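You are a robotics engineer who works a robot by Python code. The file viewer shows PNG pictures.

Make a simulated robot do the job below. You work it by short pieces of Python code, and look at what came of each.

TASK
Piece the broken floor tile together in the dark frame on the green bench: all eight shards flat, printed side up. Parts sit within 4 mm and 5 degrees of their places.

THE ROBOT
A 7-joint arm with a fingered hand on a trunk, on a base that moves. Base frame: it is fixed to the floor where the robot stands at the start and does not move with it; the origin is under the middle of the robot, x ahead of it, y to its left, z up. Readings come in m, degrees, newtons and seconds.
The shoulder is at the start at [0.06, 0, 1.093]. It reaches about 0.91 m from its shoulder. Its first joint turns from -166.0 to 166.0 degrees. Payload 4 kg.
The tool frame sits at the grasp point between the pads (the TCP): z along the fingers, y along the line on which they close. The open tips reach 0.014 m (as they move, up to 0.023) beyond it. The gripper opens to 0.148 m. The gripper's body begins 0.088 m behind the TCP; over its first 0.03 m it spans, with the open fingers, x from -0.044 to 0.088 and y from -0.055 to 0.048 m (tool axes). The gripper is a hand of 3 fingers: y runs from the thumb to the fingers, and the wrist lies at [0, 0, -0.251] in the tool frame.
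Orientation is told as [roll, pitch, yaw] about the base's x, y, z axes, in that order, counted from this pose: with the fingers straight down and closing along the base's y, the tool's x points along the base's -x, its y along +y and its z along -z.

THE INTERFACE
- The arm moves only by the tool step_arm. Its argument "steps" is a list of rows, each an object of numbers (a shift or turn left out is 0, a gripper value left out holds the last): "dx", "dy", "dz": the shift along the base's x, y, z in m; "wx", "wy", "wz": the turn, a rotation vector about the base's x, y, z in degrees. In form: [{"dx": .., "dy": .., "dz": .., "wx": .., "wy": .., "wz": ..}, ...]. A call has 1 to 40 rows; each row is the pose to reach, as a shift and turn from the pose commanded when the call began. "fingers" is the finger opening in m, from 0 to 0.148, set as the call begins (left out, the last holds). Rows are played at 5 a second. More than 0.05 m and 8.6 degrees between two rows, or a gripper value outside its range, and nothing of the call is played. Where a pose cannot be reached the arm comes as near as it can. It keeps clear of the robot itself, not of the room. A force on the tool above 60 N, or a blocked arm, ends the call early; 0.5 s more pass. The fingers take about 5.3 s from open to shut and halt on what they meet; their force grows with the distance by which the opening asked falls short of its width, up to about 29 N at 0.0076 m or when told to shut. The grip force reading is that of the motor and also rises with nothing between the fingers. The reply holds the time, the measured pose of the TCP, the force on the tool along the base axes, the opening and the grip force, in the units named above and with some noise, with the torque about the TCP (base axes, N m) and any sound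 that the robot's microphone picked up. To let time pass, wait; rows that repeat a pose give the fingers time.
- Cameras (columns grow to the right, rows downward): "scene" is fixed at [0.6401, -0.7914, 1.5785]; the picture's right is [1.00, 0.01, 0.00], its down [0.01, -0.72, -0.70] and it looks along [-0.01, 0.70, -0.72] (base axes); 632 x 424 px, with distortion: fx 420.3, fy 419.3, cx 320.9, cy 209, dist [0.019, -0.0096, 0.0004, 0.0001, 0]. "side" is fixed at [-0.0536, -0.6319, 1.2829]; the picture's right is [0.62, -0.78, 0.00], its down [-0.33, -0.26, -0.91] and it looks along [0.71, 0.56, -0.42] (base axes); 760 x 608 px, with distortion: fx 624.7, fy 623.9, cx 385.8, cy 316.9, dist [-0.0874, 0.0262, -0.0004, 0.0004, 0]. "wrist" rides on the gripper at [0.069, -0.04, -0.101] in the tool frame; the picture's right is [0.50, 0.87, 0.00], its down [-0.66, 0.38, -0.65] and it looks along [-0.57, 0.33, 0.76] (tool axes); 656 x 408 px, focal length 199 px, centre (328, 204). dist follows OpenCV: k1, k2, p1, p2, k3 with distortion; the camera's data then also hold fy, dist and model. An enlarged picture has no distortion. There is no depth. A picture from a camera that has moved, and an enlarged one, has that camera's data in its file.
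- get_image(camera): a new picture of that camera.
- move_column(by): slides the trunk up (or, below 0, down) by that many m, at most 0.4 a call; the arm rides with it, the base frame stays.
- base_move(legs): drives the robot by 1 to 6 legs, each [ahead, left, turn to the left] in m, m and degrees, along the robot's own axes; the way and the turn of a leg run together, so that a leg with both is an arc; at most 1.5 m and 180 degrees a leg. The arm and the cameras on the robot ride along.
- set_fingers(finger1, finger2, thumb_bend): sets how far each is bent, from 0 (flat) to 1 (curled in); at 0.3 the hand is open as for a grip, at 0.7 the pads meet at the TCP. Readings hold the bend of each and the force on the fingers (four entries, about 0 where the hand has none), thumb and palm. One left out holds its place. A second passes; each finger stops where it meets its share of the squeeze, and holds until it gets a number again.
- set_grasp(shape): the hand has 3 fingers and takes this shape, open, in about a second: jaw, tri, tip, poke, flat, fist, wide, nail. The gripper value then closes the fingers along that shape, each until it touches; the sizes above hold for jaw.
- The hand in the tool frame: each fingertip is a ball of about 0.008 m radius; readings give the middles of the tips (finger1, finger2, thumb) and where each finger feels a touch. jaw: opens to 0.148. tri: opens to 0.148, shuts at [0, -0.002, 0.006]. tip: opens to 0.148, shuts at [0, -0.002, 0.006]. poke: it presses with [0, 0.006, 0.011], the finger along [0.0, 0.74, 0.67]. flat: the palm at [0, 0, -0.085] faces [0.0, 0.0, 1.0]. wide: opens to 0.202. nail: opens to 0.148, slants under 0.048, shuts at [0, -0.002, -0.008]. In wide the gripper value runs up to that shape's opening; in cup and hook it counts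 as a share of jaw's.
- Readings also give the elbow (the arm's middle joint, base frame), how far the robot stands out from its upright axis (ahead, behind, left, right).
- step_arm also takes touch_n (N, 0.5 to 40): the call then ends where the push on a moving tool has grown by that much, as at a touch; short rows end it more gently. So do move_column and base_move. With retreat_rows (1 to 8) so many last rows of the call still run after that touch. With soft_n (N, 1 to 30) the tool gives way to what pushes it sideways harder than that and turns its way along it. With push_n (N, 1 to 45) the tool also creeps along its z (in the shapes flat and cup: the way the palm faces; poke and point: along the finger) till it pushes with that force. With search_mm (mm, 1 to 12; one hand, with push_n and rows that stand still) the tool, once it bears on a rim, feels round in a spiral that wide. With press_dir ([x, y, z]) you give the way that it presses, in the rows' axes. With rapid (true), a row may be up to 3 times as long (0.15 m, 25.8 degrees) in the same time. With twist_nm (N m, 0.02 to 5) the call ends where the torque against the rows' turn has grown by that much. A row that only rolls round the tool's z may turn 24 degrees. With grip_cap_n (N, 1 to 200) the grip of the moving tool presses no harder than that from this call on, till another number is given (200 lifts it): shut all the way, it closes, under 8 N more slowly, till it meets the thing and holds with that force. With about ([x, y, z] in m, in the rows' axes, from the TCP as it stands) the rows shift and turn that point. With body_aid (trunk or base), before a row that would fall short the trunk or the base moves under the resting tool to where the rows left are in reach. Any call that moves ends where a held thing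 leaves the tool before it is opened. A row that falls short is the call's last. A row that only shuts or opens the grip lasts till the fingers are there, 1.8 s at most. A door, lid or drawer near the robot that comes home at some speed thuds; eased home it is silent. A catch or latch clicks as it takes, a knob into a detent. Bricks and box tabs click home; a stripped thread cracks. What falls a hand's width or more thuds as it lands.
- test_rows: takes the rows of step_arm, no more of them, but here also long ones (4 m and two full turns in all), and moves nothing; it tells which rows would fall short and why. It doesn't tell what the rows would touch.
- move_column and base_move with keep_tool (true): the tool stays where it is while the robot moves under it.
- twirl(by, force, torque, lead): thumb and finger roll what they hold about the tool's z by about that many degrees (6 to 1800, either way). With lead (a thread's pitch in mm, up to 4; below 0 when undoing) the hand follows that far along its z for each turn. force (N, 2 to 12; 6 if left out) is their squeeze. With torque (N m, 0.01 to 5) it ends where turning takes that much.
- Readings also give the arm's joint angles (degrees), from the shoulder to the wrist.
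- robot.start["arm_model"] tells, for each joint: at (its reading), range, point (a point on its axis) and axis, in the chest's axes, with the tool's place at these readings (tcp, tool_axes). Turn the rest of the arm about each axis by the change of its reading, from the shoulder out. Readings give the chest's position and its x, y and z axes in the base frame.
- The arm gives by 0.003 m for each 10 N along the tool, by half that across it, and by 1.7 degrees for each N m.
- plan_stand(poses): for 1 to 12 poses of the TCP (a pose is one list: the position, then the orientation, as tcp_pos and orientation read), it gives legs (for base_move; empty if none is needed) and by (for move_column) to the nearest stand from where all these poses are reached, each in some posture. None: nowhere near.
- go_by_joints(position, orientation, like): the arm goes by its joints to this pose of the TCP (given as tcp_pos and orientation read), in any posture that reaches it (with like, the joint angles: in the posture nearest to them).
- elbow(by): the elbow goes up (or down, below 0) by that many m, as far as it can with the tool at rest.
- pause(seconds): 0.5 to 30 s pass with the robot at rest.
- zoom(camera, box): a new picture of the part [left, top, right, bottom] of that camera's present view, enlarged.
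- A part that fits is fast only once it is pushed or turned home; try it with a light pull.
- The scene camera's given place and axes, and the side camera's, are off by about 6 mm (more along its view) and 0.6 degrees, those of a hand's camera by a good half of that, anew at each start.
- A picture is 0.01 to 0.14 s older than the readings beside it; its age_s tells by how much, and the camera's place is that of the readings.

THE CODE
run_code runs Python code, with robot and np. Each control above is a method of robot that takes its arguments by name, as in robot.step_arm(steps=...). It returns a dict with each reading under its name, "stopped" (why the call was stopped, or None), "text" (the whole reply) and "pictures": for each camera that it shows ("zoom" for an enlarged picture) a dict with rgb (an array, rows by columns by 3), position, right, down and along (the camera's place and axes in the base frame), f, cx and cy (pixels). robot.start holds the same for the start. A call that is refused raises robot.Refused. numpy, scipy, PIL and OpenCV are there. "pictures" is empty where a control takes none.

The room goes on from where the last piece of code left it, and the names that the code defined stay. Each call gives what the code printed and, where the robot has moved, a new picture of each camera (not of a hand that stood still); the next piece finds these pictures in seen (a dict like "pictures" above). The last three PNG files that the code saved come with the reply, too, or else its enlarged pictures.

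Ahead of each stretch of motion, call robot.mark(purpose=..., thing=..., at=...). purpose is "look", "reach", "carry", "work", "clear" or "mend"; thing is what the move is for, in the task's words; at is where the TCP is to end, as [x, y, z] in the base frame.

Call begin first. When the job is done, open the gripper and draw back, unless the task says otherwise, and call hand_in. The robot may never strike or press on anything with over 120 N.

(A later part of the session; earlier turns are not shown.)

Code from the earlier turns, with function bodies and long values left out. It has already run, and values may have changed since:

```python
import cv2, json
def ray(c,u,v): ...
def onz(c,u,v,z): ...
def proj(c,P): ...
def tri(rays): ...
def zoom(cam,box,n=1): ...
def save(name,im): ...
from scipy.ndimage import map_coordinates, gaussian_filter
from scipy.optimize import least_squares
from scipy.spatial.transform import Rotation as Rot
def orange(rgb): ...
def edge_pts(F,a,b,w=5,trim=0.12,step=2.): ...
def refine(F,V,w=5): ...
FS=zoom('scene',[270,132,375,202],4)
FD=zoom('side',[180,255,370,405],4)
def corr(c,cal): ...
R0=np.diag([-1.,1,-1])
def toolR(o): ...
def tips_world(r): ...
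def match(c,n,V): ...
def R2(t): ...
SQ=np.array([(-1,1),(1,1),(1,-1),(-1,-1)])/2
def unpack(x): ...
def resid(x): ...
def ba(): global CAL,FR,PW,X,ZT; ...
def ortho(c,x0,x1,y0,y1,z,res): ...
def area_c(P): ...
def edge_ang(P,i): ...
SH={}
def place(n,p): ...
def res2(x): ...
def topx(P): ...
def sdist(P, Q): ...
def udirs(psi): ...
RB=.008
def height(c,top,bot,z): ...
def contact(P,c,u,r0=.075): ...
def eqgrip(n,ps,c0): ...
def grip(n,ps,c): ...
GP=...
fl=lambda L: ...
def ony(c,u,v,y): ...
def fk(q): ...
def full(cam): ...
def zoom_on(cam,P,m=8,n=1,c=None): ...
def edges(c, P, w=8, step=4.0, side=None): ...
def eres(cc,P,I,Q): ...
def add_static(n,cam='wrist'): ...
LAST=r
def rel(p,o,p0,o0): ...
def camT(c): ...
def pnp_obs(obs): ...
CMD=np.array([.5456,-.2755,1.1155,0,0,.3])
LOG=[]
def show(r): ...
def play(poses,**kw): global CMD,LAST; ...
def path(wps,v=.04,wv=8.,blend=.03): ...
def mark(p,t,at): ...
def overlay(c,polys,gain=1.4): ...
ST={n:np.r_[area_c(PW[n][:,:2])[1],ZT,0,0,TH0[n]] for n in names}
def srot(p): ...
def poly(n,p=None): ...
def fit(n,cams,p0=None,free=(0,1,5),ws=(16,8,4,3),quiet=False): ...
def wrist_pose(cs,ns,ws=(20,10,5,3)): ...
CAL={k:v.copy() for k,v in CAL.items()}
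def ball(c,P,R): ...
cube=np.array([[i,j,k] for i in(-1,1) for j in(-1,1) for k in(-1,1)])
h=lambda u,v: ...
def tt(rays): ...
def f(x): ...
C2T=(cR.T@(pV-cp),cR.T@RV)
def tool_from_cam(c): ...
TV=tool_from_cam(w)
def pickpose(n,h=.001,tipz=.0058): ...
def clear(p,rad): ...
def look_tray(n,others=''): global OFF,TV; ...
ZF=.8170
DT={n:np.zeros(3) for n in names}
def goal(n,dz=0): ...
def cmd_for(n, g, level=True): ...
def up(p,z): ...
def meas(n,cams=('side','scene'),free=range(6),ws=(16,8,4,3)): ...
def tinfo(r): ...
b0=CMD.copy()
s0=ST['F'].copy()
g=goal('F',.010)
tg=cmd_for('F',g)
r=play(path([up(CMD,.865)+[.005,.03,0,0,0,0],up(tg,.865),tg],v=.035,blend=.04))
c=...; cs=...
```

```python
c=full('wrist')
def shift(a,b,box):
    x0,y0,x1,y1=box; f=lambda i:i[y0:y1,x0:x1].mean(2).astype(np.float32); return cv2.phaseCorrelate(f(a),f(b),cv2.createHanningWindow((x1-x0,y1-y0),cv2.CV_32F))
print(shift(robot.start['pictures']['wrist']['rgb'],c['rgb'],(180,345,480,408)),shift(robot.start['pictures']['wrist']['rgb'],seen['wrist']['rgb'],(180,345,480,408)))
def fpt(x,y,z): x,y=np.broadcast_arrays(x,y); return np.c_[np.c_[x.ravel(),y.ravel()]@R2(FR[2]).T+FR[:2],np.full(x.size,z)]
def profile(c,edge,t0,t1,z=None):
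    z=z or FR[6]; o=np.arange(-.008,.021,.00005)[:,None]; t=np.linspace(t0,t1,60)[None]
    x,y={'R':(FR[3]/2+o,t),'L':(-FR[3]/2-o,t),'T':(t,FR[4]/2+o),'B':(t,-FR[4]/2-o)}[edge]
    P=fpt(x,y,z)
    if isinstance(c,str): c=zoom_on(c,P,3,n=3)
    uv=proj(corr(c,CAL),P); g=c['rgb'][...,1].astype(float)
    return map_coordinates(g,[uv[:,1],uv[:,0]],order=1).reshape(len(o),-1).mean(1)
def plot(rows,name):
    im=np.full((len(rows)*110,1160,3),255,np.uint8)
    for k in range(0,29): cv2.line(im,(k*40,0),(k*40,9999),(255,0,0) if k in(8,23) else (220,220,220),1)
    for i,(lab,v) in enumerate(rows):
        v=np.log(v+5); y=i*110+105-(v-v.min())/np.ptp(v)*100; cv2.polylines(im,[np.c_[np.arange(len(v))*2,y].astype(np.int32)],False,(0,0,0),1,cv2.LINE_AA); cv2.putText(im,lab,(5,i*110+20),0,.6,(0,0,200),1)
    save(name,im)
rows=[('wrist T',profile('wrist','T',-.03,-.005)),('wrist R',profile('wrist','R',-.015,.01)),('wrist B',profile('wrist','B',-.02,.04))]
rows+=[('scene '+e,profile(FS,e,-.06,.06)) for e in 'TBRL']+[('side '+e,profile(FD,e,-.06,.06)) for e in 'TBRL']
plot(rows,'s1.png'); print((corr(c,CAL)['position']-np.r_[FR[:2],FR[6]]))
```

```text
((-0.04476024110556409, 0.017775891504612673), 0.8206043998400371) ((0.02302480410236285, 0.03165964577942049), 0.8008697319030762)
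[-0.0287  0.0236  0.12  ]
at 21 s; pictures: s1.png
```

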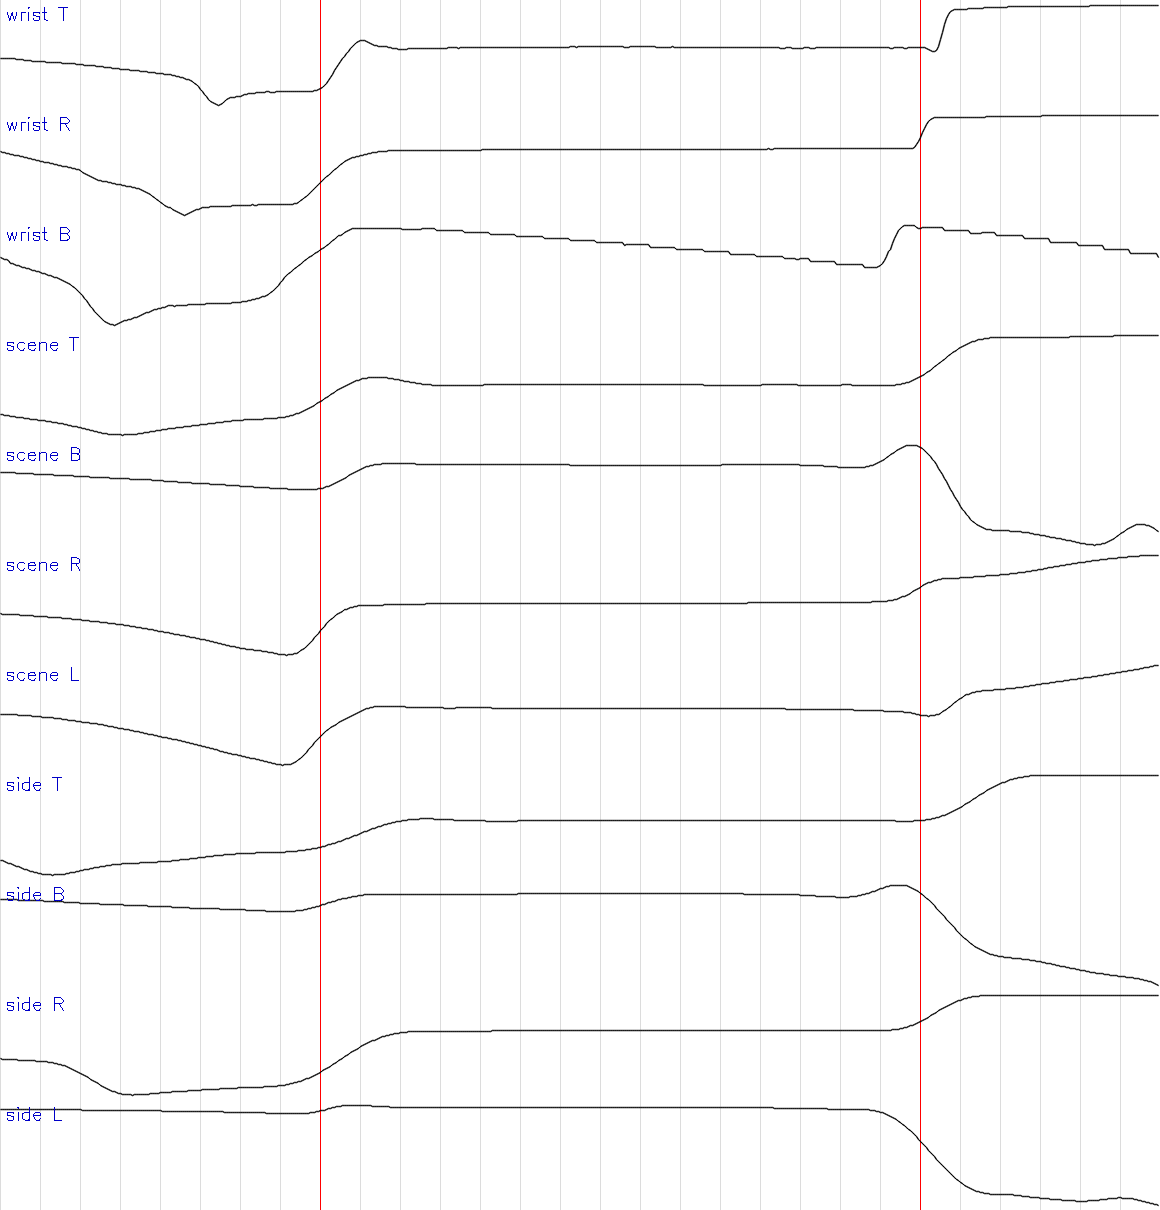

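```python
FR=FR.copy(); FR[4]=.2224; FR[6]=.8111; PW['fi']=fpt(*(SQ*FR[3:5]).T,FR[6])
DT['F']=np.array([.0003,.0003,0])
g=goal('F',.0045); tg=cmd_for('F',g)
mark('carry','first corner shard',tg)
r=play(path([tg+[0,0,.003,0,0,0],tg],v=.008,blend=.002),touch_n=3); tinfo(r)
ST['F']=g.copy(); cs=meas('F'); 
def err(n): e=ST[n]-goal(n); print('err',n,np.round(e[:3]*1e3,2),np.round(np.degrees(e[3:]),2)); return e
err('F')
for k,c in enumerate(cs): save(f's{k+1}.png',overlay(c,[poly('F')],1.8))
```

```text
CMD [  0.6665   0.1894   0.8279   0.9623   0.2787 -20.4611]
{'t': 22.4, 'stopped': None, 'tcp_pos': [0.6672, 0.189, 0.8278], 'orientation': [0.6, 0.1, -20.3], 'contact_force': [-0.1, -0.1, 0.4], 'wrist_torque': [-0.04, -0.04, -0.01], 'finger_gap': 0.0701, 'gripper_force': 8.1, 'bend': [0.51, 0.51, 0.51], 'finger forces': [7.8, 8.8, 0.1, 0.1, 5.7, 0.1], 'fingertips': [[0.0382, 0.0225, 0.0055], [-0.0386, 0.0235, 0.0063], [-0.0002, -0.0418, 0.0056]], 'joint angles': [-50.2, 61.3, -18.2, 63.9, 19.6, 57.1, -39.0], 'chest position': [0.1555, -0.2075, 1.0923]}
['touch: [[0.0323, 0.0208, 0.0057], [-0.0329, 0.0207, 0.0075], [0.0013, -0.0363, 0.0058]]', "joints allow a turn about the tool's z of: [230.0, -160.0]"]
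  tip r 44.3 z 5.5  touch dr -5.9 z 5.7
  tip r 45.2 z 6.3  touch dr -6.3 z 7.5
  tip r 41.8 z 5.6  touch dr -5.5 z 5.8
F pos [674.91 203.11 821.38] ang [-0.02 -0.17 -3.74] n [125, 129] med 0.15 edges [0, 1, 2, 3, 4, 5, 6, 7]
err F [ 0.4  -0.53  4.38] [-0.02 -0.17 -0.02]
at 22 s; pictures: scene, wrist, side, s1.png, s2.png
```

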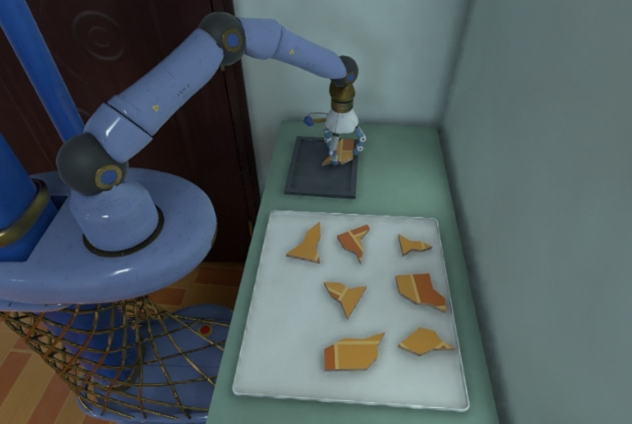

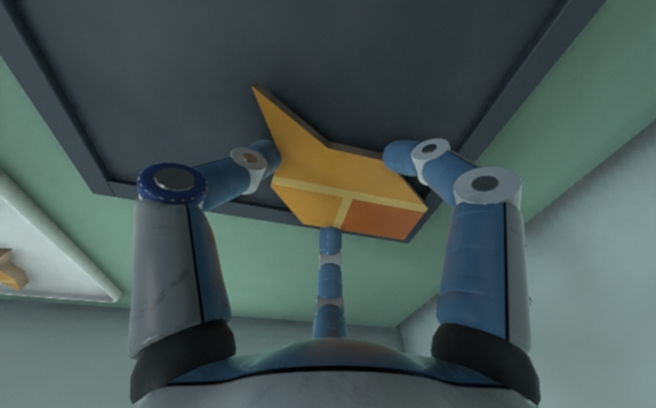

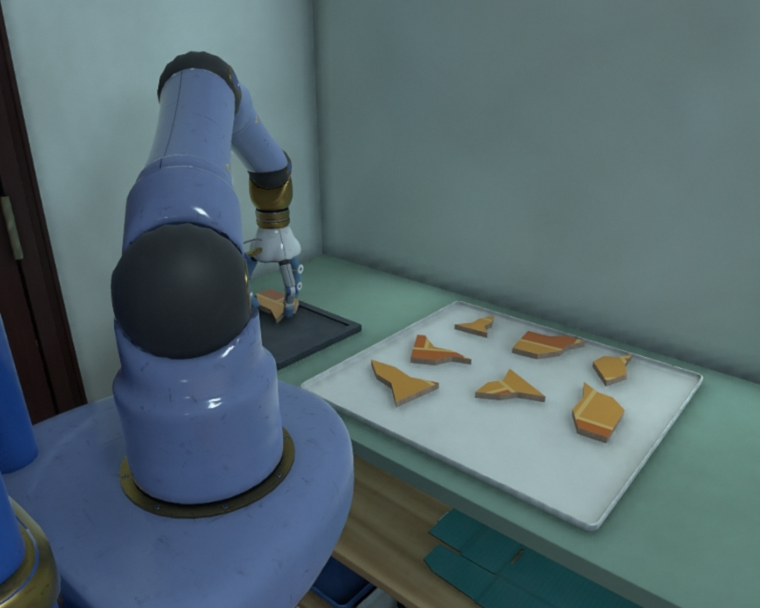

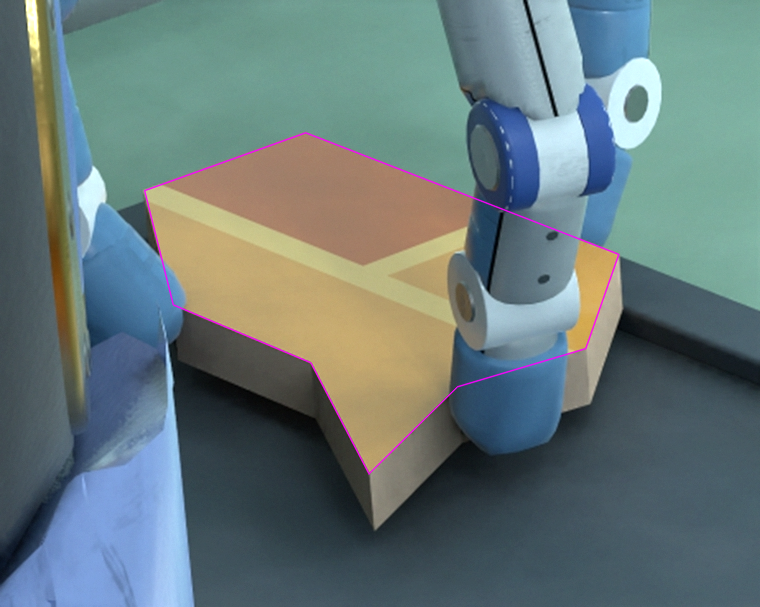

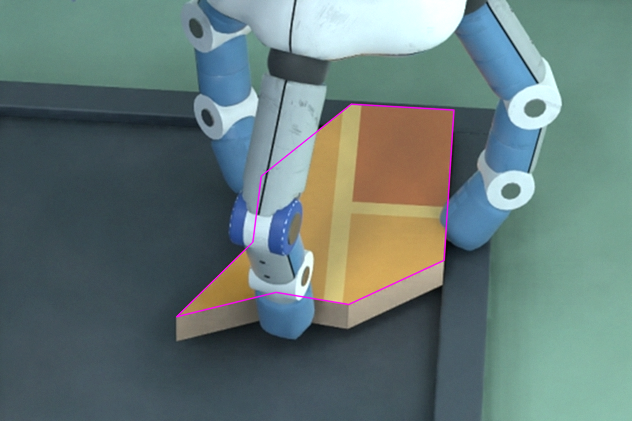

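```python
r=play([CMD+[-.0006,.0003,.0002,0,0,0]]); cs=meas('F'); e=err('F')
mark('clear','first corner shard',CMD+[0,0,.04,0,0,0])
r=play([CMD]*2,fingers=.084); tinfo(r)
ST['F'][2]=ZF; cs=meas('F'); err('F')
for k,c in enumerate(cs): save(f's{k+1}.png',overlay(c,[poly('F')],1.8))
```

```text
CMD [  0.6659   0.1897   0.8281   0.9623   0.2787 -20.4611]
{'t': 22.7, 'stopped': None, 'tcp_pos': [0.6671, 0.189, 0.8277], 'orientation': [0.6, 0.1, -20.3], 'contact_force': [0.7, 0.5, -1.0], 'wrist_torque': [-0.04, -0.05, -0.01], 'finger_gap': 0.0701, 'gripper_force': 7.4, 'bend': [0.51, 0.51, 0.51], 'finger forces': [7.8, 8.9, 0.1, 0.0, 5.3, 0.0], 'fingertips': [[0.0382, 0.0225, 0.0055], [-0.0386, 0.0235, 0.0063], [-0.0002, -0.0418, 0.0056]], 'joint angles': [-50.2, 61.3, -18.3, 64.0, 19.6, 57.0, -39.0], 'chest position': [0.1555, -0.2075, 1.0923]}
['touch: [[0.0322, 0.0216, 0.0061], [-0.0326, 0.0208, 0.0065], [0.0009, -0.0357, 0.0061]]', "joints allow a turn about the tool's z of: [230.0, -160.0]"]
F pos [674.82 203.03 821.36] ang [ 0.1  -0.3  -3.69] n [127, 129] med 0.15 edges [0, 1, 2, 3, 4, 5, 6, 7]
err F [ 0.31 -0.61  4.36] [ 0.1  -0.3   0.04]
CMD [  0.6659   0.1897   0.8281   0.9623   0.2787 -20.4611]
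{'t': 24.2, 'stopped': None, 'tcp_pos': [0.6668, 0.1893, 0.8278], 'orientation': [0.6, 0.1, -20.3], 'contact_force': [0.7, 0.2, 0.1], 'wrist_torque': [-0.02, -0.04, 0.01], 'finger_gap': 0.0855, 'gripper_force': 0.1, 'bend': [0.47, 0.46, 0.47], 'finger forces': [0.0, 0.3, 0.1, 0.1, 0.1, 0.0], 'fingertips': [[0.0435, 0.025, 0.0058], [-0.0464, 0.0259, 0.0054], [0.0007, -0.0501, 0.0058]], 'joint angles': [-50.2, 61.3, -18.2, 64.0, 19.6, 57.0, -39.0], 'chest position': [0.1555, -0.2075, 1.0923]}
['mean force: [-0.09, -0.24, 0.18]', "joints allow a turn about the tool's z of: [230.0, -160.0]"]
F pos [673.81 203.35 816.4 ] ang [ 0.06 -0.09 -3.58] n [165, 134] med 0.24 edges [0, 1, 2, 3, 4, 5, 6, 7]
err F [-0.7  -0.29 -0.6 ] [ 0.06 -0.09  0.14]
at 24 s; pictures: scene, wrist, side, s1.png, s2.png
```

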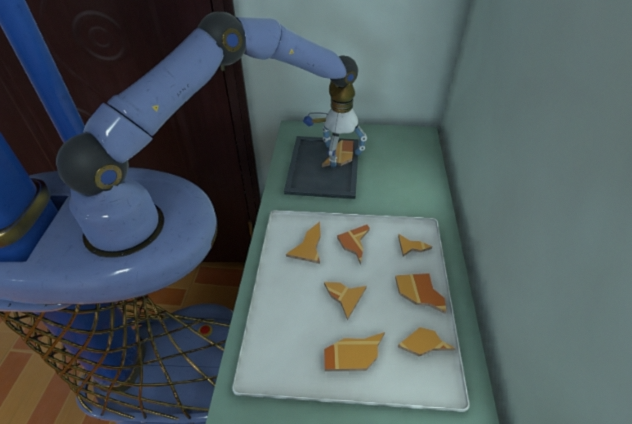

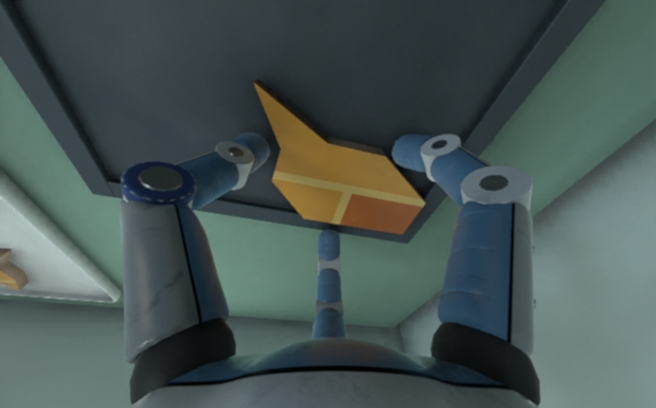

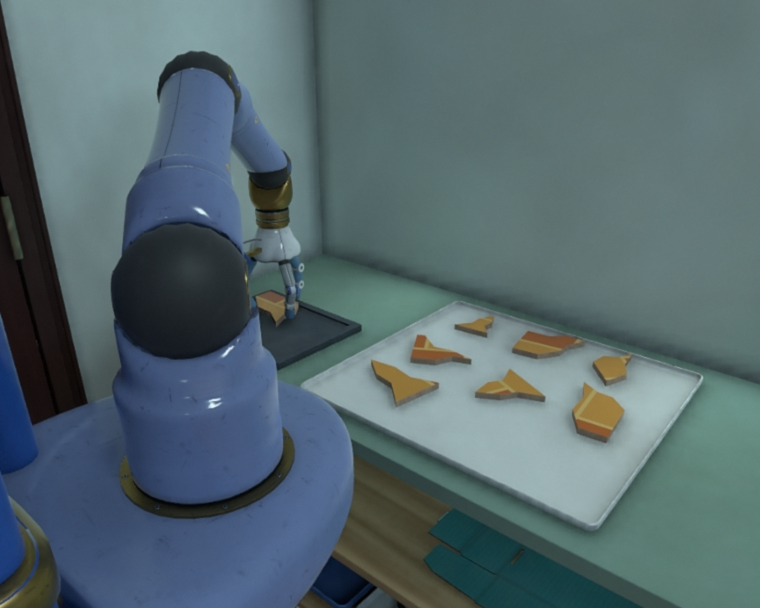

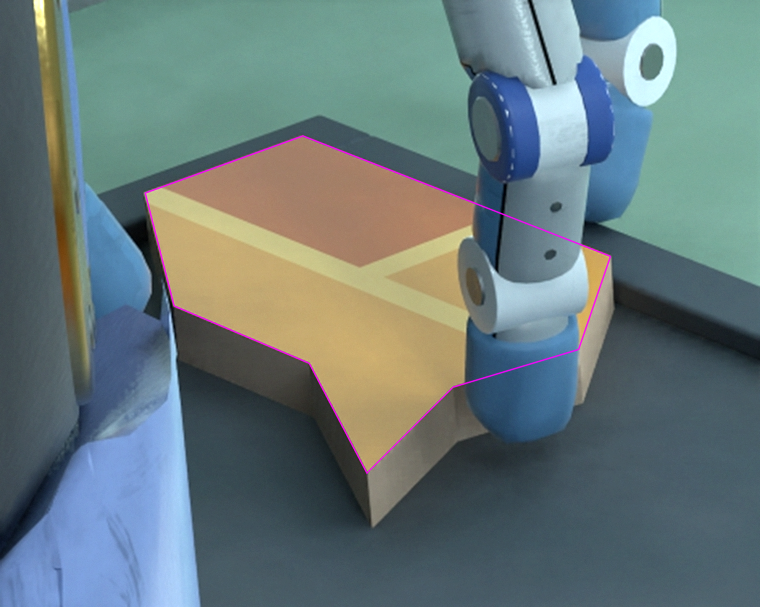

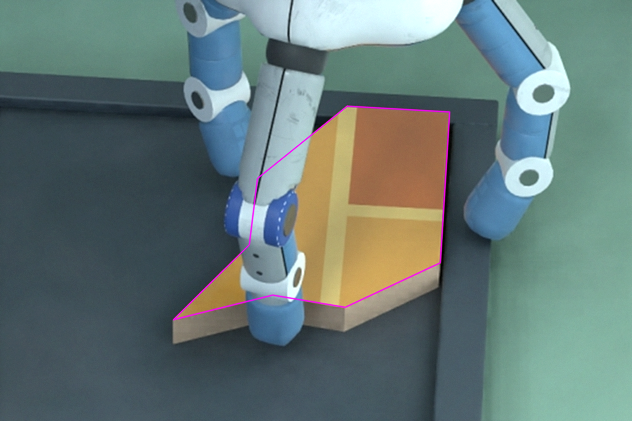

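```python
ZF=.8165
z=look_tray('F')
def tipsV(r): return TV[:3]+np.array(r['fingertips'])@toolR(TV[3:]).T
def snug_vec(n,ks,want,pen=.0012):
    Q=tipsV(LAST); P=poly(n)[:,:2]+R2(FR[2])@want; Re=np.sqrt(RB**2-np.clip(Q[:,2]-ZF,0,.006)**2)
    print('gaps',(sdist(poly(n)[:,:2],Q[:,:2])[0]-Re)*1e3,'h',(Q[:,2]-ZF)*1e3)
    s=least_squares(lambda d:np.r_[(sdist(P,Q[ks,:2]+d)[0]-Re[ks]+pen)*1e3,d*10],np.zeros(2),x_scale=.001)
    cp=sdist(P,Q[ks,:2]+s.x)[1]; N=cp-Q[ks,:2]-s.x; print('d',s.x*1e3,'push dirs',np.degrees(np.arctan2(N[:,1],N[:,0])-FR[2])); return s.x
d=snug_vec('F',[0,2],np.array([.0014,.0011]))
b0=CMD.copy(); mark('work','first corner shard',b0+np.r_[d,0,0,0,0])
r=play([b0+np.r_[d*k,.0003,0,0,0] for k in (.25,.5,.68,.82,.92,1)],touch_n=3); tinfo(r)
cs=meas('F'); DT['F']*=0; err('F')
for k,c in enumerate(cs): save(f's{k+1}.png',overlay(c,[poly('F'),PW['fi']],1.8))
```

```text
wrist [-1.0197  3.5451  7.0963  0.8667  1.807  -2.6651] [265] 0.05954206370308153
TV [  0.6694   0.1889   0.8245   0.6364  -0.1621 -20.3915] OFF [ 3.4722 -0.8056 -3.5941 -0.3259 -0.4409  0.0696]
gaps [2.5159 8.2274 6.2259] h [2.3449 3.0093 1.6319]
d [10.1558  6.5916] push dirs [-32.3427  80.6092]
CMD [  0.6761   0.1963   0.8284   0.9623   0.2787 -20.4611]
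{'t': 25.9, 'stopped': None, 'tcp_pos': [0.6769, 0.1957, 0.8271], 'orientation': [0.6, 0.2, -20.3], 'contact_force': [-0.2, -0.3, 0.6], 'wrist_torque': [-0.01, 0.0, 0.02], 'finger_gap': 0.0847, 'gripper_force': 0.1, 'bend': [0.47, 0.47, 0.47], 'finger forces': [0.2, 0.0, 0.1, 0.0, 0.6, 0.0], 'fingertips': [[0.0435, 0.025, 0.0058], [-0.0433, 0.0256, 0.0059], [-0.0002, -0.0511, 0.0056]], 'joint angles': [-49.2, 63.7, -18.1, 58.9, 19.4, 59.7, -38.4], 'chest position': [0.1553, -0.2075, 1.0923]}
['touch: [-, -, [0.0011, -0.0458, 0.0089]]', "joints allow a turn about the tool's z of: [230.0, -160.0]"]
  tip r 51.1 z 5.6  touch dr -5.3 z 8.9
F pos [674.33 203.55 816.45] ang [ 0.11 -0.07 -3.39] n [125, 138] med 0.26 edges [0, 1, 2, 3, 4, 5, 6, 7]
err F [ 0.14  0.19 -0.05] [ 0.11 -0.07  0.33]
at 26 s; pictures: scene, wrist, side, s1.png, s2.png
```

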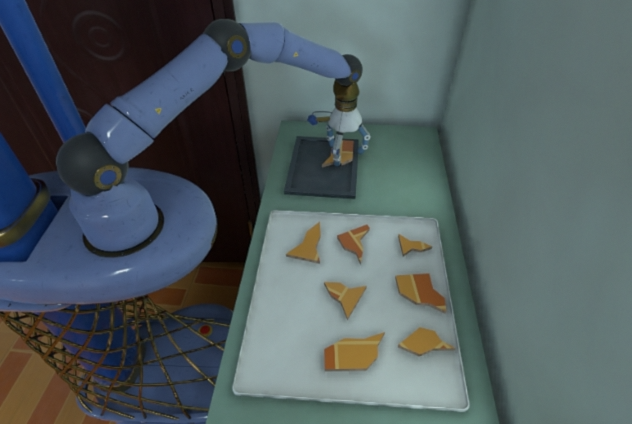

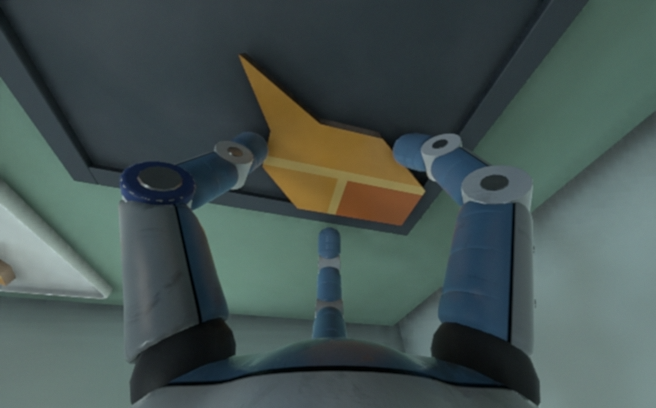

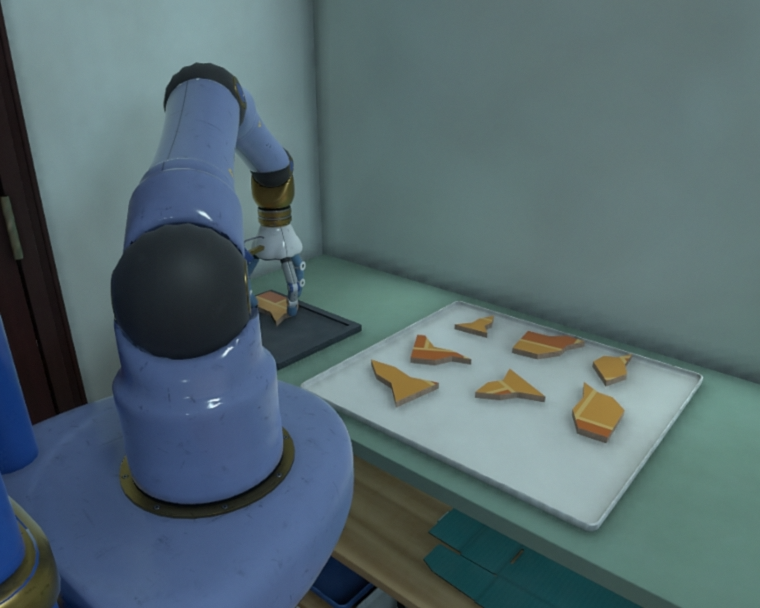

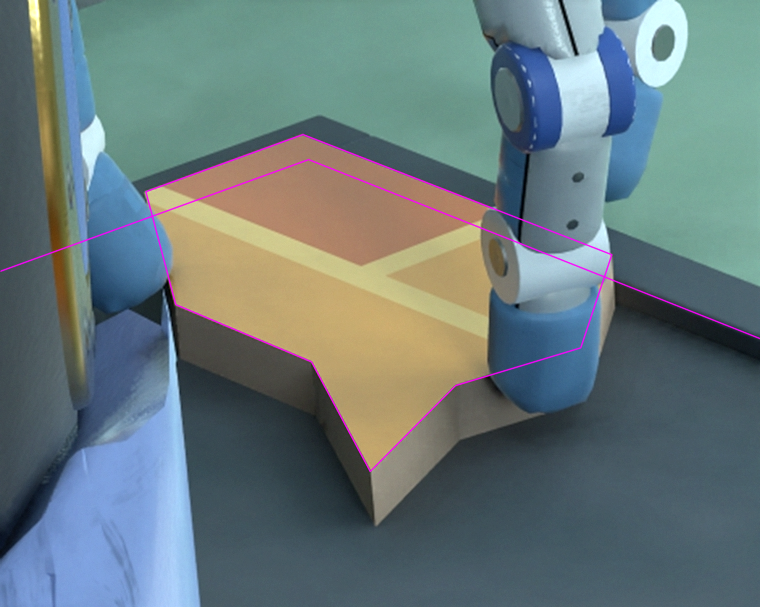

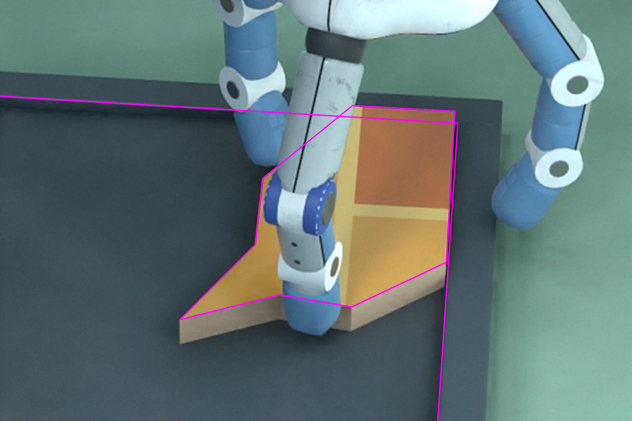

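```python
b0=CMD.copy(); d=np.array([.0022,.0009]); mark('work','first corner shard',b0+np.r_[d,0,0,0,0])
r=play([b0+np.r_[d*k,0,0,0,0] for k in (.4,.75,1)],touch_n=3); tinfo(r)
cs=meas('F'); err('F')
def rimgap(n,p=None):
    L=(poly(n,p)[:,:2]-FR[:2])@R2(FR[2]); g=np.c_[FR[3]/2-L[:,0],FR[3]/2+L[:,0],FR[4]/2-L[:,1],FR[4]/2+L[:,1]]*1e3
    print('rim gaps',n,{e:np.round(g[:,k][g[:,k]<5],2) for k,e in enumerate('RLTB') if g[:,k].min()<5})
rimgap('F')
for k,c in enumerate(cs): save(f's{k+1}.png',overlay(c,[poly('F'),PW['fi']],1.8))
```

```text
CMD [  0.6783   0.1972   0.8284   0.9623   0.2787 -20.4611]
{'t': 26.7, 'stopped': None, 'tcp_pos': [0.6781, 0.1969, 0.8281], 'orientation': [0.5, 0.2, -20.3], 'contact_force': [-1.3, -0.8, 0.8], 'wrist_torque': [-0.02, 0.03, -0.01], 'finger_gap': 0.0851, 'gripper_force': 0.0, 'bend': [0.47, 0.47, 0.47], 'finger forces': [0.2, 0.0, 0.0, 0.0, 1.3, 0.0], 'fingertips': [[0.0435, 0.025, 0.0058], [-0.0433, 0.0256, 0.0059], [-0.0002, -0.0511, 0.0056]], 'joint angles': [-49.2, 64.1, -18.2, 58.0, 19.3, 60.2, -38.2], 'chest position': [0.1553, -0.2076, 1.0923]}
['touch: [-, -, [0.0007, -0.0444, 0.0103]]', "joints allow a turn about the tool's z of: [230.0, -160.0]"]
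  tip r 51.1 z 5.6  touch dr -6.7 z 10.3
F pos [674.82 204.2  816.44] ang [ 0.1  -0.07 -3.23] n [123, 138] med 0.27 edges [0, 1, 2, 3, 4, 5, 6, 7]
err F [ 0.63  0.84 -0.06] [ 0.1  -0.07  0.49]
rim gaps F {'R': array([1.02, 0.16]), 'T': array([ 0.19, -0.08])}
at 27 s; pictures: scene, wrist, side, s1.png, s2.png
```

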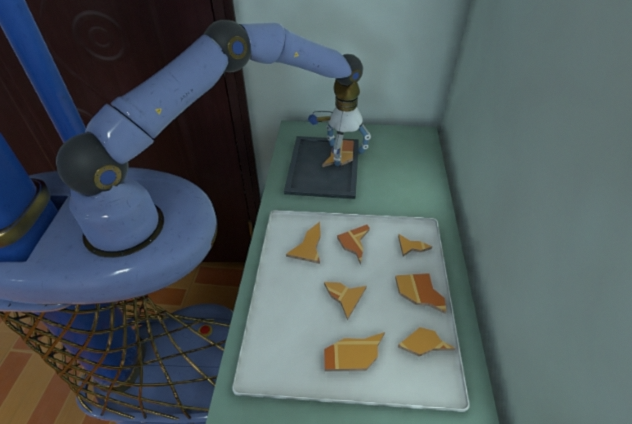

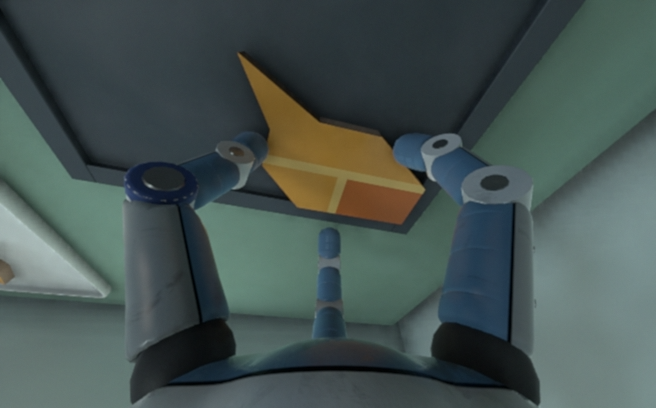

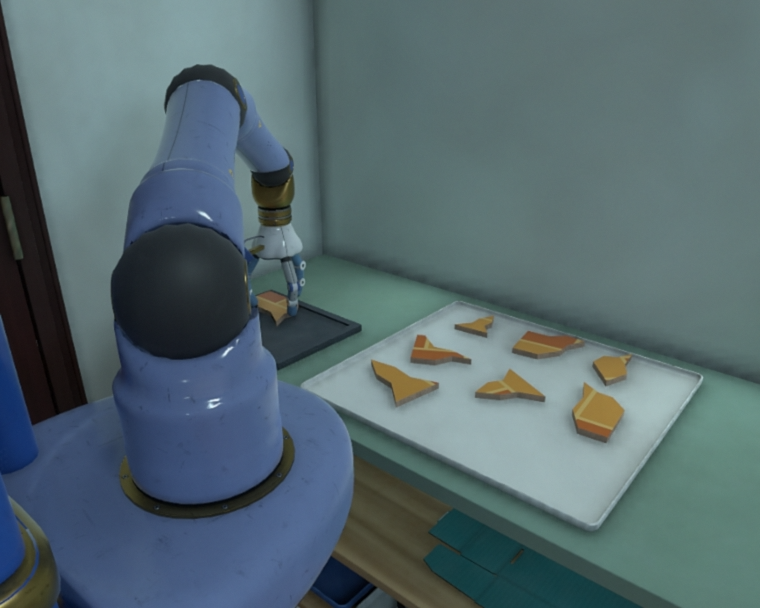

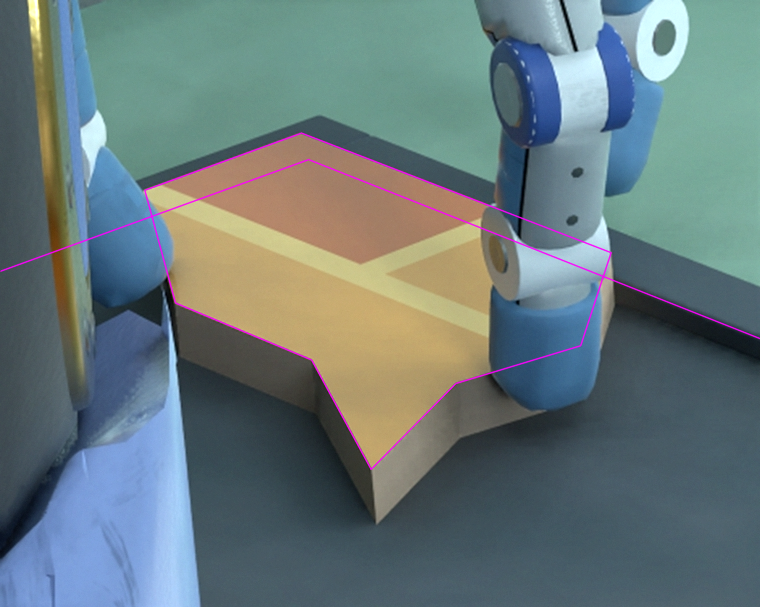

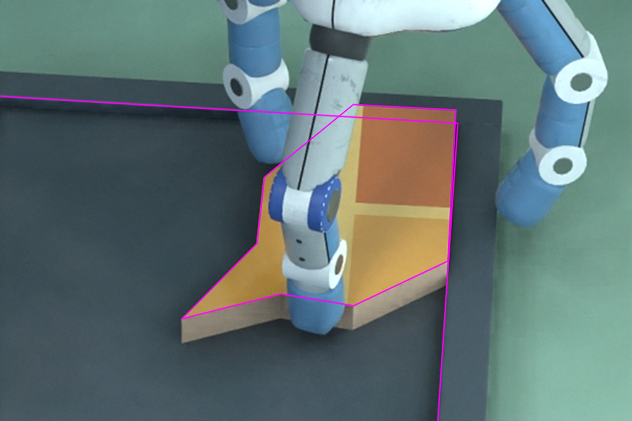

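```python
RB=.0055
for n,pss,c0 in [('G',(-3,0,3,6,8,10),(2,-12,43)),('E',(20,22,24,26,28),(7,-8,41)),('H',(42,45,48,51,54),(-1,6,32)),('A',(57,60),(1,19,29)),('B',(0,3,6,9),(11,-3,31)),('C',(21,24,27,30),(-11,1,20)),('D',(75,78,81,84),(7,-2,28))]:
    for ps in pss:
        g=eqgrip(n,ps,c0); Q=g['c']+g['r'][:,None]*udirs(np.radians(ps)); cp=sdist(SH[n],Q)[1]
        print(n,ps,np.round(g['c']*1e3,1),np.round(g['r']*1e3,1),np.round(g['ang']),np.round(np.linalg.norm(cp[:,None]-SH[n][None],axis=2).min(1)*1e3,1))
for n,ps,c in [('G',8,(0,-8)),('G',8,(1,-9)),('G',6,(0,-9)),('G',10,(0,-8)),('G',87,(-9,10)),('C',27,(-13,1)),('C',27,(-12,1)),('D',90,(15,0)),('D',90,(13,-.5)),('H',33,(-3,0))]:
    g=grip(n,ps,c); Q=g['c']+g['r'][:,None]*udirs(np.radians(ps)); cp=sdist(SH[n],Q)[1]
    print(n,ps,np.round(g['c']*1e3,1),np.round(g['r']*1e3,1),np.round(g['ang']),np.round(np.linalg.norm(cp[:,None]-SH[n][None],axis=2).min(1)*1e3,1))
def check_tray(ns):
    for n in ns:
        p=fit(n,[zoom_on('side',poly(n),12),zoom_on('scene',poly(n),12)]); print('   moved',np.round((p-ST[n])[:2]*1e3,2)); ST[n]=p
check_tray('G')
```

```text
G -3 [ -1.9 -11.6] [41.7 41.7 41.7] [ 33. -30.  -2.] [34.6  6.9  3.9]
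G 0 [ -0.8 -11.8] [41.7 41.7 41.7] [ 30. -33.  -5.] [32.5  5.3  7.3]
G 3 [  0.3 -12.1] [41.8 41.8 41.8] [ 27. -36.  -8.] [30.3  3.6 10.6]
G 6 [  1.5 -12.3] [42. 42. 42.] [ 24. -39. -11.] [28.2  1.9  8.2]
G 8 [  2.3 -12.5] [42.3 42.3 42.3] [ 22. -41. -13.] [26.7  0.8  5.9]
G 10 [  3.  -12.7] [42.5 42.5 42.5] [ 20. -39. -15.] [25.3  0.   3.6]
E 20 [ 4.9 -6.5] [40.9 40.9 40.9] [ 46.  -3. -20.] [ 4.1 16.7 26.3]
E 22 [ 6.1 -7.2] [40.6 40.6 40.6] [  5.  -5. -22.] [ 2.3 16.7 23.8]
E 24 [ 6.4 -7.6] [40.8 40.8 40.8] [  3.  -7. -24.] [ 4.1 15.7 22.1]
E 26 [ 6.7 -7.9] [41.1 41.1 41.1] [  1.  -9. -26.] [ 5.8 14.8 20.4]
E 28 [ 7.  -8.3] [41.4 41.4 41.4] [ -1. -11. -28.] [ 7.6 13.8 18.7]
H 42 [0.2 5.7] [32. 32. 32.] [-12.   1.  33.] [17.  10.   9.3]
H 45 [-0.4  6.1] [31.8 31.8 31.8] [-15.  -2.  30.] [18.1  8.4 11.1]
H 48 [-1.   6.5] [31.7 31.7 31.7] [-18.  -5.  27.] [19.3  6.  12.9]
H 51 [-1.5  6.9] [31.6 31.6 31.6] [-21.  -8.  24.] [20.4  3.7 14.6]
H 54 [-2.1  7.3] [31.7 31.7 31.7] [-24. -11.  21.] [21.6  1.4 14.7]
A 57 [ 0.7 19.2] [29.1 29.1 29.1] [2. 3. 1.] [ 6.2 41.5  8.4]
A 60 [ 0.7 19.1] [29.1 29.1 29.1] [-1. -0. -2.] [ 4.7 40.   9.9]
B 0 [11.3 -2.9] [31.3 31.3 31.3] [15. -9. -0.] [ 6.8  0.  19.9]
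B 3 [11.5 -3. ] [31.3 31.3 31.3] [12.  2. -3.] [ 5.2  0.  18. ]
B 6 [11.7 -3.2] [31.2 31.2 31.2] [ 9. -0. -6.] [ 3.4  1.3 16.2]
B 9 [11.4 -3.2] [31.4 31.4 31.4] [-42.  -3.  -9.] [ 3.5  3.2 14.9]
C 21 [-10.2   1.1] [21. 21. 21.] [ 9. 34. 16.] [24.8  4.5  5.3]
C 24 [-10.5   0.9] [20.7 20.7 20.7] [ 6. 31. 13.] [25.3  3.2  4.5]
C 27 [-10.7   0.6] [20.4 20.4 20.4] [  3. -12.  10.] [25.8  2.   3.7]
C 30 [-10.5   0.7] [20.5 20.5 20.5] [ -0. -15. -46.] [26.3  3.   3.2]
D 75 [ 7.4 -3. ] [28.8 28.8 28.8] [36. 26. 15.] [12.5  4.6 31. ]
D 78 [ 7.7 -2.7] [28.1 28.1 28.1] [33. 23. 12.] [10.6  3.3 31.6]
D 81 [ 7.8 -2.3] [27.7 27.7 27.7] [ 30. -30.   9.] [ 9.1  3.2 32.3]
D 84 [ 7.5 -1.5] [27.8 27.8 27.8] [ 27. -33.   6.] [ 8.2  4.8 33.3]
G 8 [ 0. -8.] [39.8 43.3 46.7] [ 22.  -9. -13.] [30.3  1.6  7.5]
G 8 [ 1. -9.] [40.9 42.9 45.7] [ 22.  -9. -13.] [29.7  0.2  6.7]
G 6 [ 0. -9.] [40.4 43.5 45.3] [ 24. -14. -11.] [30.9  0.   9.3]
G 10 [ 0. -8.] [39.3 43.6 47.1] [ 20. -11. -15.] [28.9  3.2  5.9]
G 87 [-9. 10.] [46.  55.3 44.3] [-12.   2.  -0.] [1.8 0.  6.6]
C 27 [-13.   1.] [18.  21.8 22.1] [  3. -12.  10.] [25.7  4.3  5.6]
C 27 [-12.   1.] [19.  21.1 21.5] [  3. -12.  10.] [25.7  3.4  4.7]
D 90 [15.  0.] [30.9 29.2 20.2] [-13.  11.   0.] [ 4.3  5.2 34.5]
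D 90 [13.  -0.5] [29.1 28.2 22.2] [-13.  11.   0.] [ 2.8  3.2 34.8]
H 33 [-3.  0.] [28.1 39.1 36.2] [-3. 10. -3.] [17.5  5.2  0. ]
G pos [ 691.87 -416.23  812.7 ] ang [ 0.    0.   92.69] n [270, 250] med 0.12 edges [0, 1, 2, 3, 4, 5, 6, 7]
   moved [ 0.1  -0.02]
at 27 s; pictures: 240_zoom.png, 242_zoom.png
```

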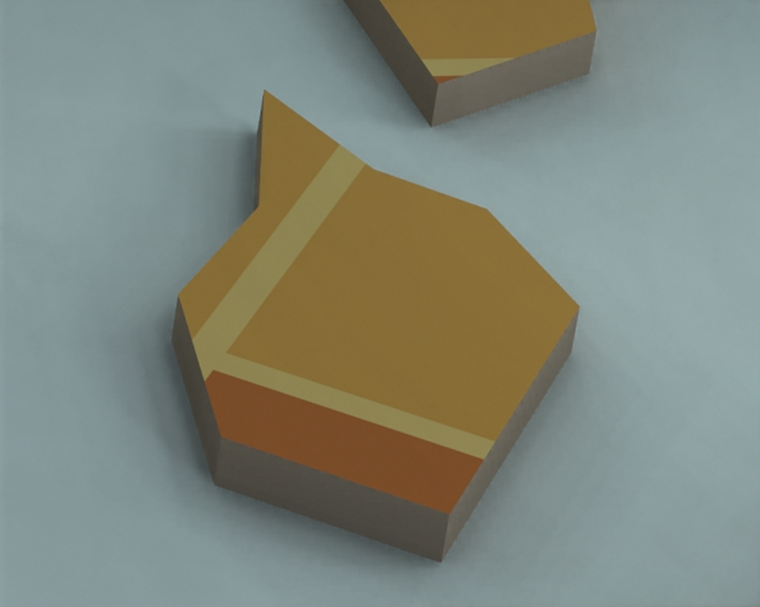

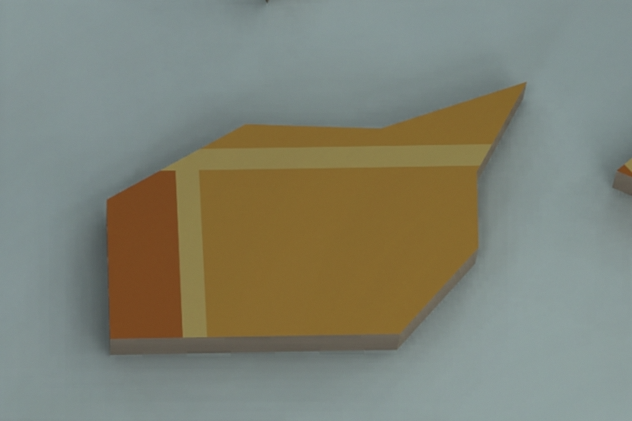

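```python
Rt=toolR([0,0,-16]); dRt=Rt.T@Rot.from_euler('xyz',[.12,.34,-16],degrees=True).as_matrix()@R0
C2T=(C2T[0]+C2T[1]@[0,.0012,0],C2T[1]@dRt)
def play(poses,**kw):
    global CMD,LAST
    rows=[rel(p[:3],p[3:],CMD[:3],CMD[3:]) for p in poses]
    bias=np.array(LAST['tcp_pos'])-CMD[:3]
    r=robot.step_arm(steps=rows,**kw); LAST=r
    if r['stopped'] and "row's line" in r['stopped']:
        W=np.array([CMD]+list(poses)); Wd=np.concatenate([np.linspace(a,b,40) for a,b in zip(W[:-1],W[1:])])
        CMD=Wd[np.linalg.norm(Wd[:,:3]-r['tcp_pos'],axis=1).argmin()]
    elif r['stopped']:
        o=np.array(r['orientation']); o[2]+=360*np.round((poses[-1][5]-o[2])/360); CMD=np.r_[r['tcp_pos'],o]
    else: CMD=np.array(poses[-1],float)
    LOG.append((CMD.copy(),{k:v for k,v in r.items() if k!='pictures'})); print('CMD',CMD); show(r); tinfo(r); return r
GP['G']=grip('G',-110,(0,-7.5)); print(GP['G'])
OFFT=np.array([-.0003,-.002,-.0022,-.2,-.05,-.1])
ZG=.8172
def gpose(n): p=pickpose(n); p[2]=ZG; return p
pk=gpose('G'); clear(pk,.053); tg=pk-OFFT
mark('clear','first corner shard',up(CMD,.87))
b0=CMD.copy()
mark('reach','second corner shard',tg)
r=play(path([b0+[-.003,-.003,.02,0,0,0],up(b0,.875)+[-.003,-.01,0,0,0,0],up(tg,.875),tg+[0,0,.017,0,0,0]],v=.045,blend=.035),fingers=.090)
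check_tray('G'); z=look_tray('G','DH')
cs=meas('F'); err('F'); rimgap('F')
```

```text
{'psi': -110, 'c': array([ 0.    , -0.0075]), 'r': array([0.0433, 0.0476, 0.0393]), 'ang': array([-11.1125, -15.276 ,  20.    ])}
{'G': array([ 9.5,  5.2, 12.9]), 'H': array([112.6,  23.8, 112.6])}
CMD [  0.6997  -0.4139   0.8364   0.2      0.05   -17.215 ]
{'t': 30.9, 'stopped': None, 'tcp_pos': [0.6985, -0.4131, 0.8378], 'orientation': [0.1, 0.1, -17.1], 'contact_force': [0.9, -0.6, 0.5], 'wrist_torque': [0.0, -0.01, 0.02], 'finger_gap': 0.0897, 'gripper_force': 0.0, 'bend': [0.45, 0.46, 0.46], 'finger forces': [0.0, 0.0, 0.0, 0.0, 0.0, 0.0], 'fingertips': [[0.0462, 0.0265, 0.0063], [-0.046, 0.0263, 0.0061], [0.0008, -0.0533, 0.0064]], 'joint angles': [11.0, 49.2, -18.5, 87.7, 19.6, 46.4, -109.8], 'chest position': [0.1555, -0.2077, 1.0924]}
["joints allow a turn about the tool's z of: [310.0, -110.0]"]
G pos [ 691.9  -416.19  812.7 ] ang [ 0.    0.   92.71] n [270, 152] med 0.09 edges [0, 1, 2, 3, 4, 5, 6, 7]
   moved [0.03 0.03]
wrist [-4.1753  1.7071  1.1882  2.2666 -1.1476 -6.504 ] [199, 0, 0, 91, 77, 37] 0.09843333565981742
TV [  0.6994  -0.4165   0.835    0.0898   0.0268 -17.0896] OFF [-0.2912 -2.6197 -1.3584 -0.1102 -0.0232  0.1254]
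F pos [674.93 204.2  816.49] ang [ 0.07 -0.13 -3.12] n [265, 166] med 0.22 edges [0, 1, 2, 3, 4, 5, 6, 7]
err F [ 0.74  0.84 -0.01] [ 0.07 -0.13  0.6 ]
rim gaps F {'R': array([1.02, 0.  ]), 'T': array([ 0.18, -0.15])}
at 31 s; pictures: scene, wrist, side, 250_zoom.png, 252_zoom.png, 254_zoom.png
```

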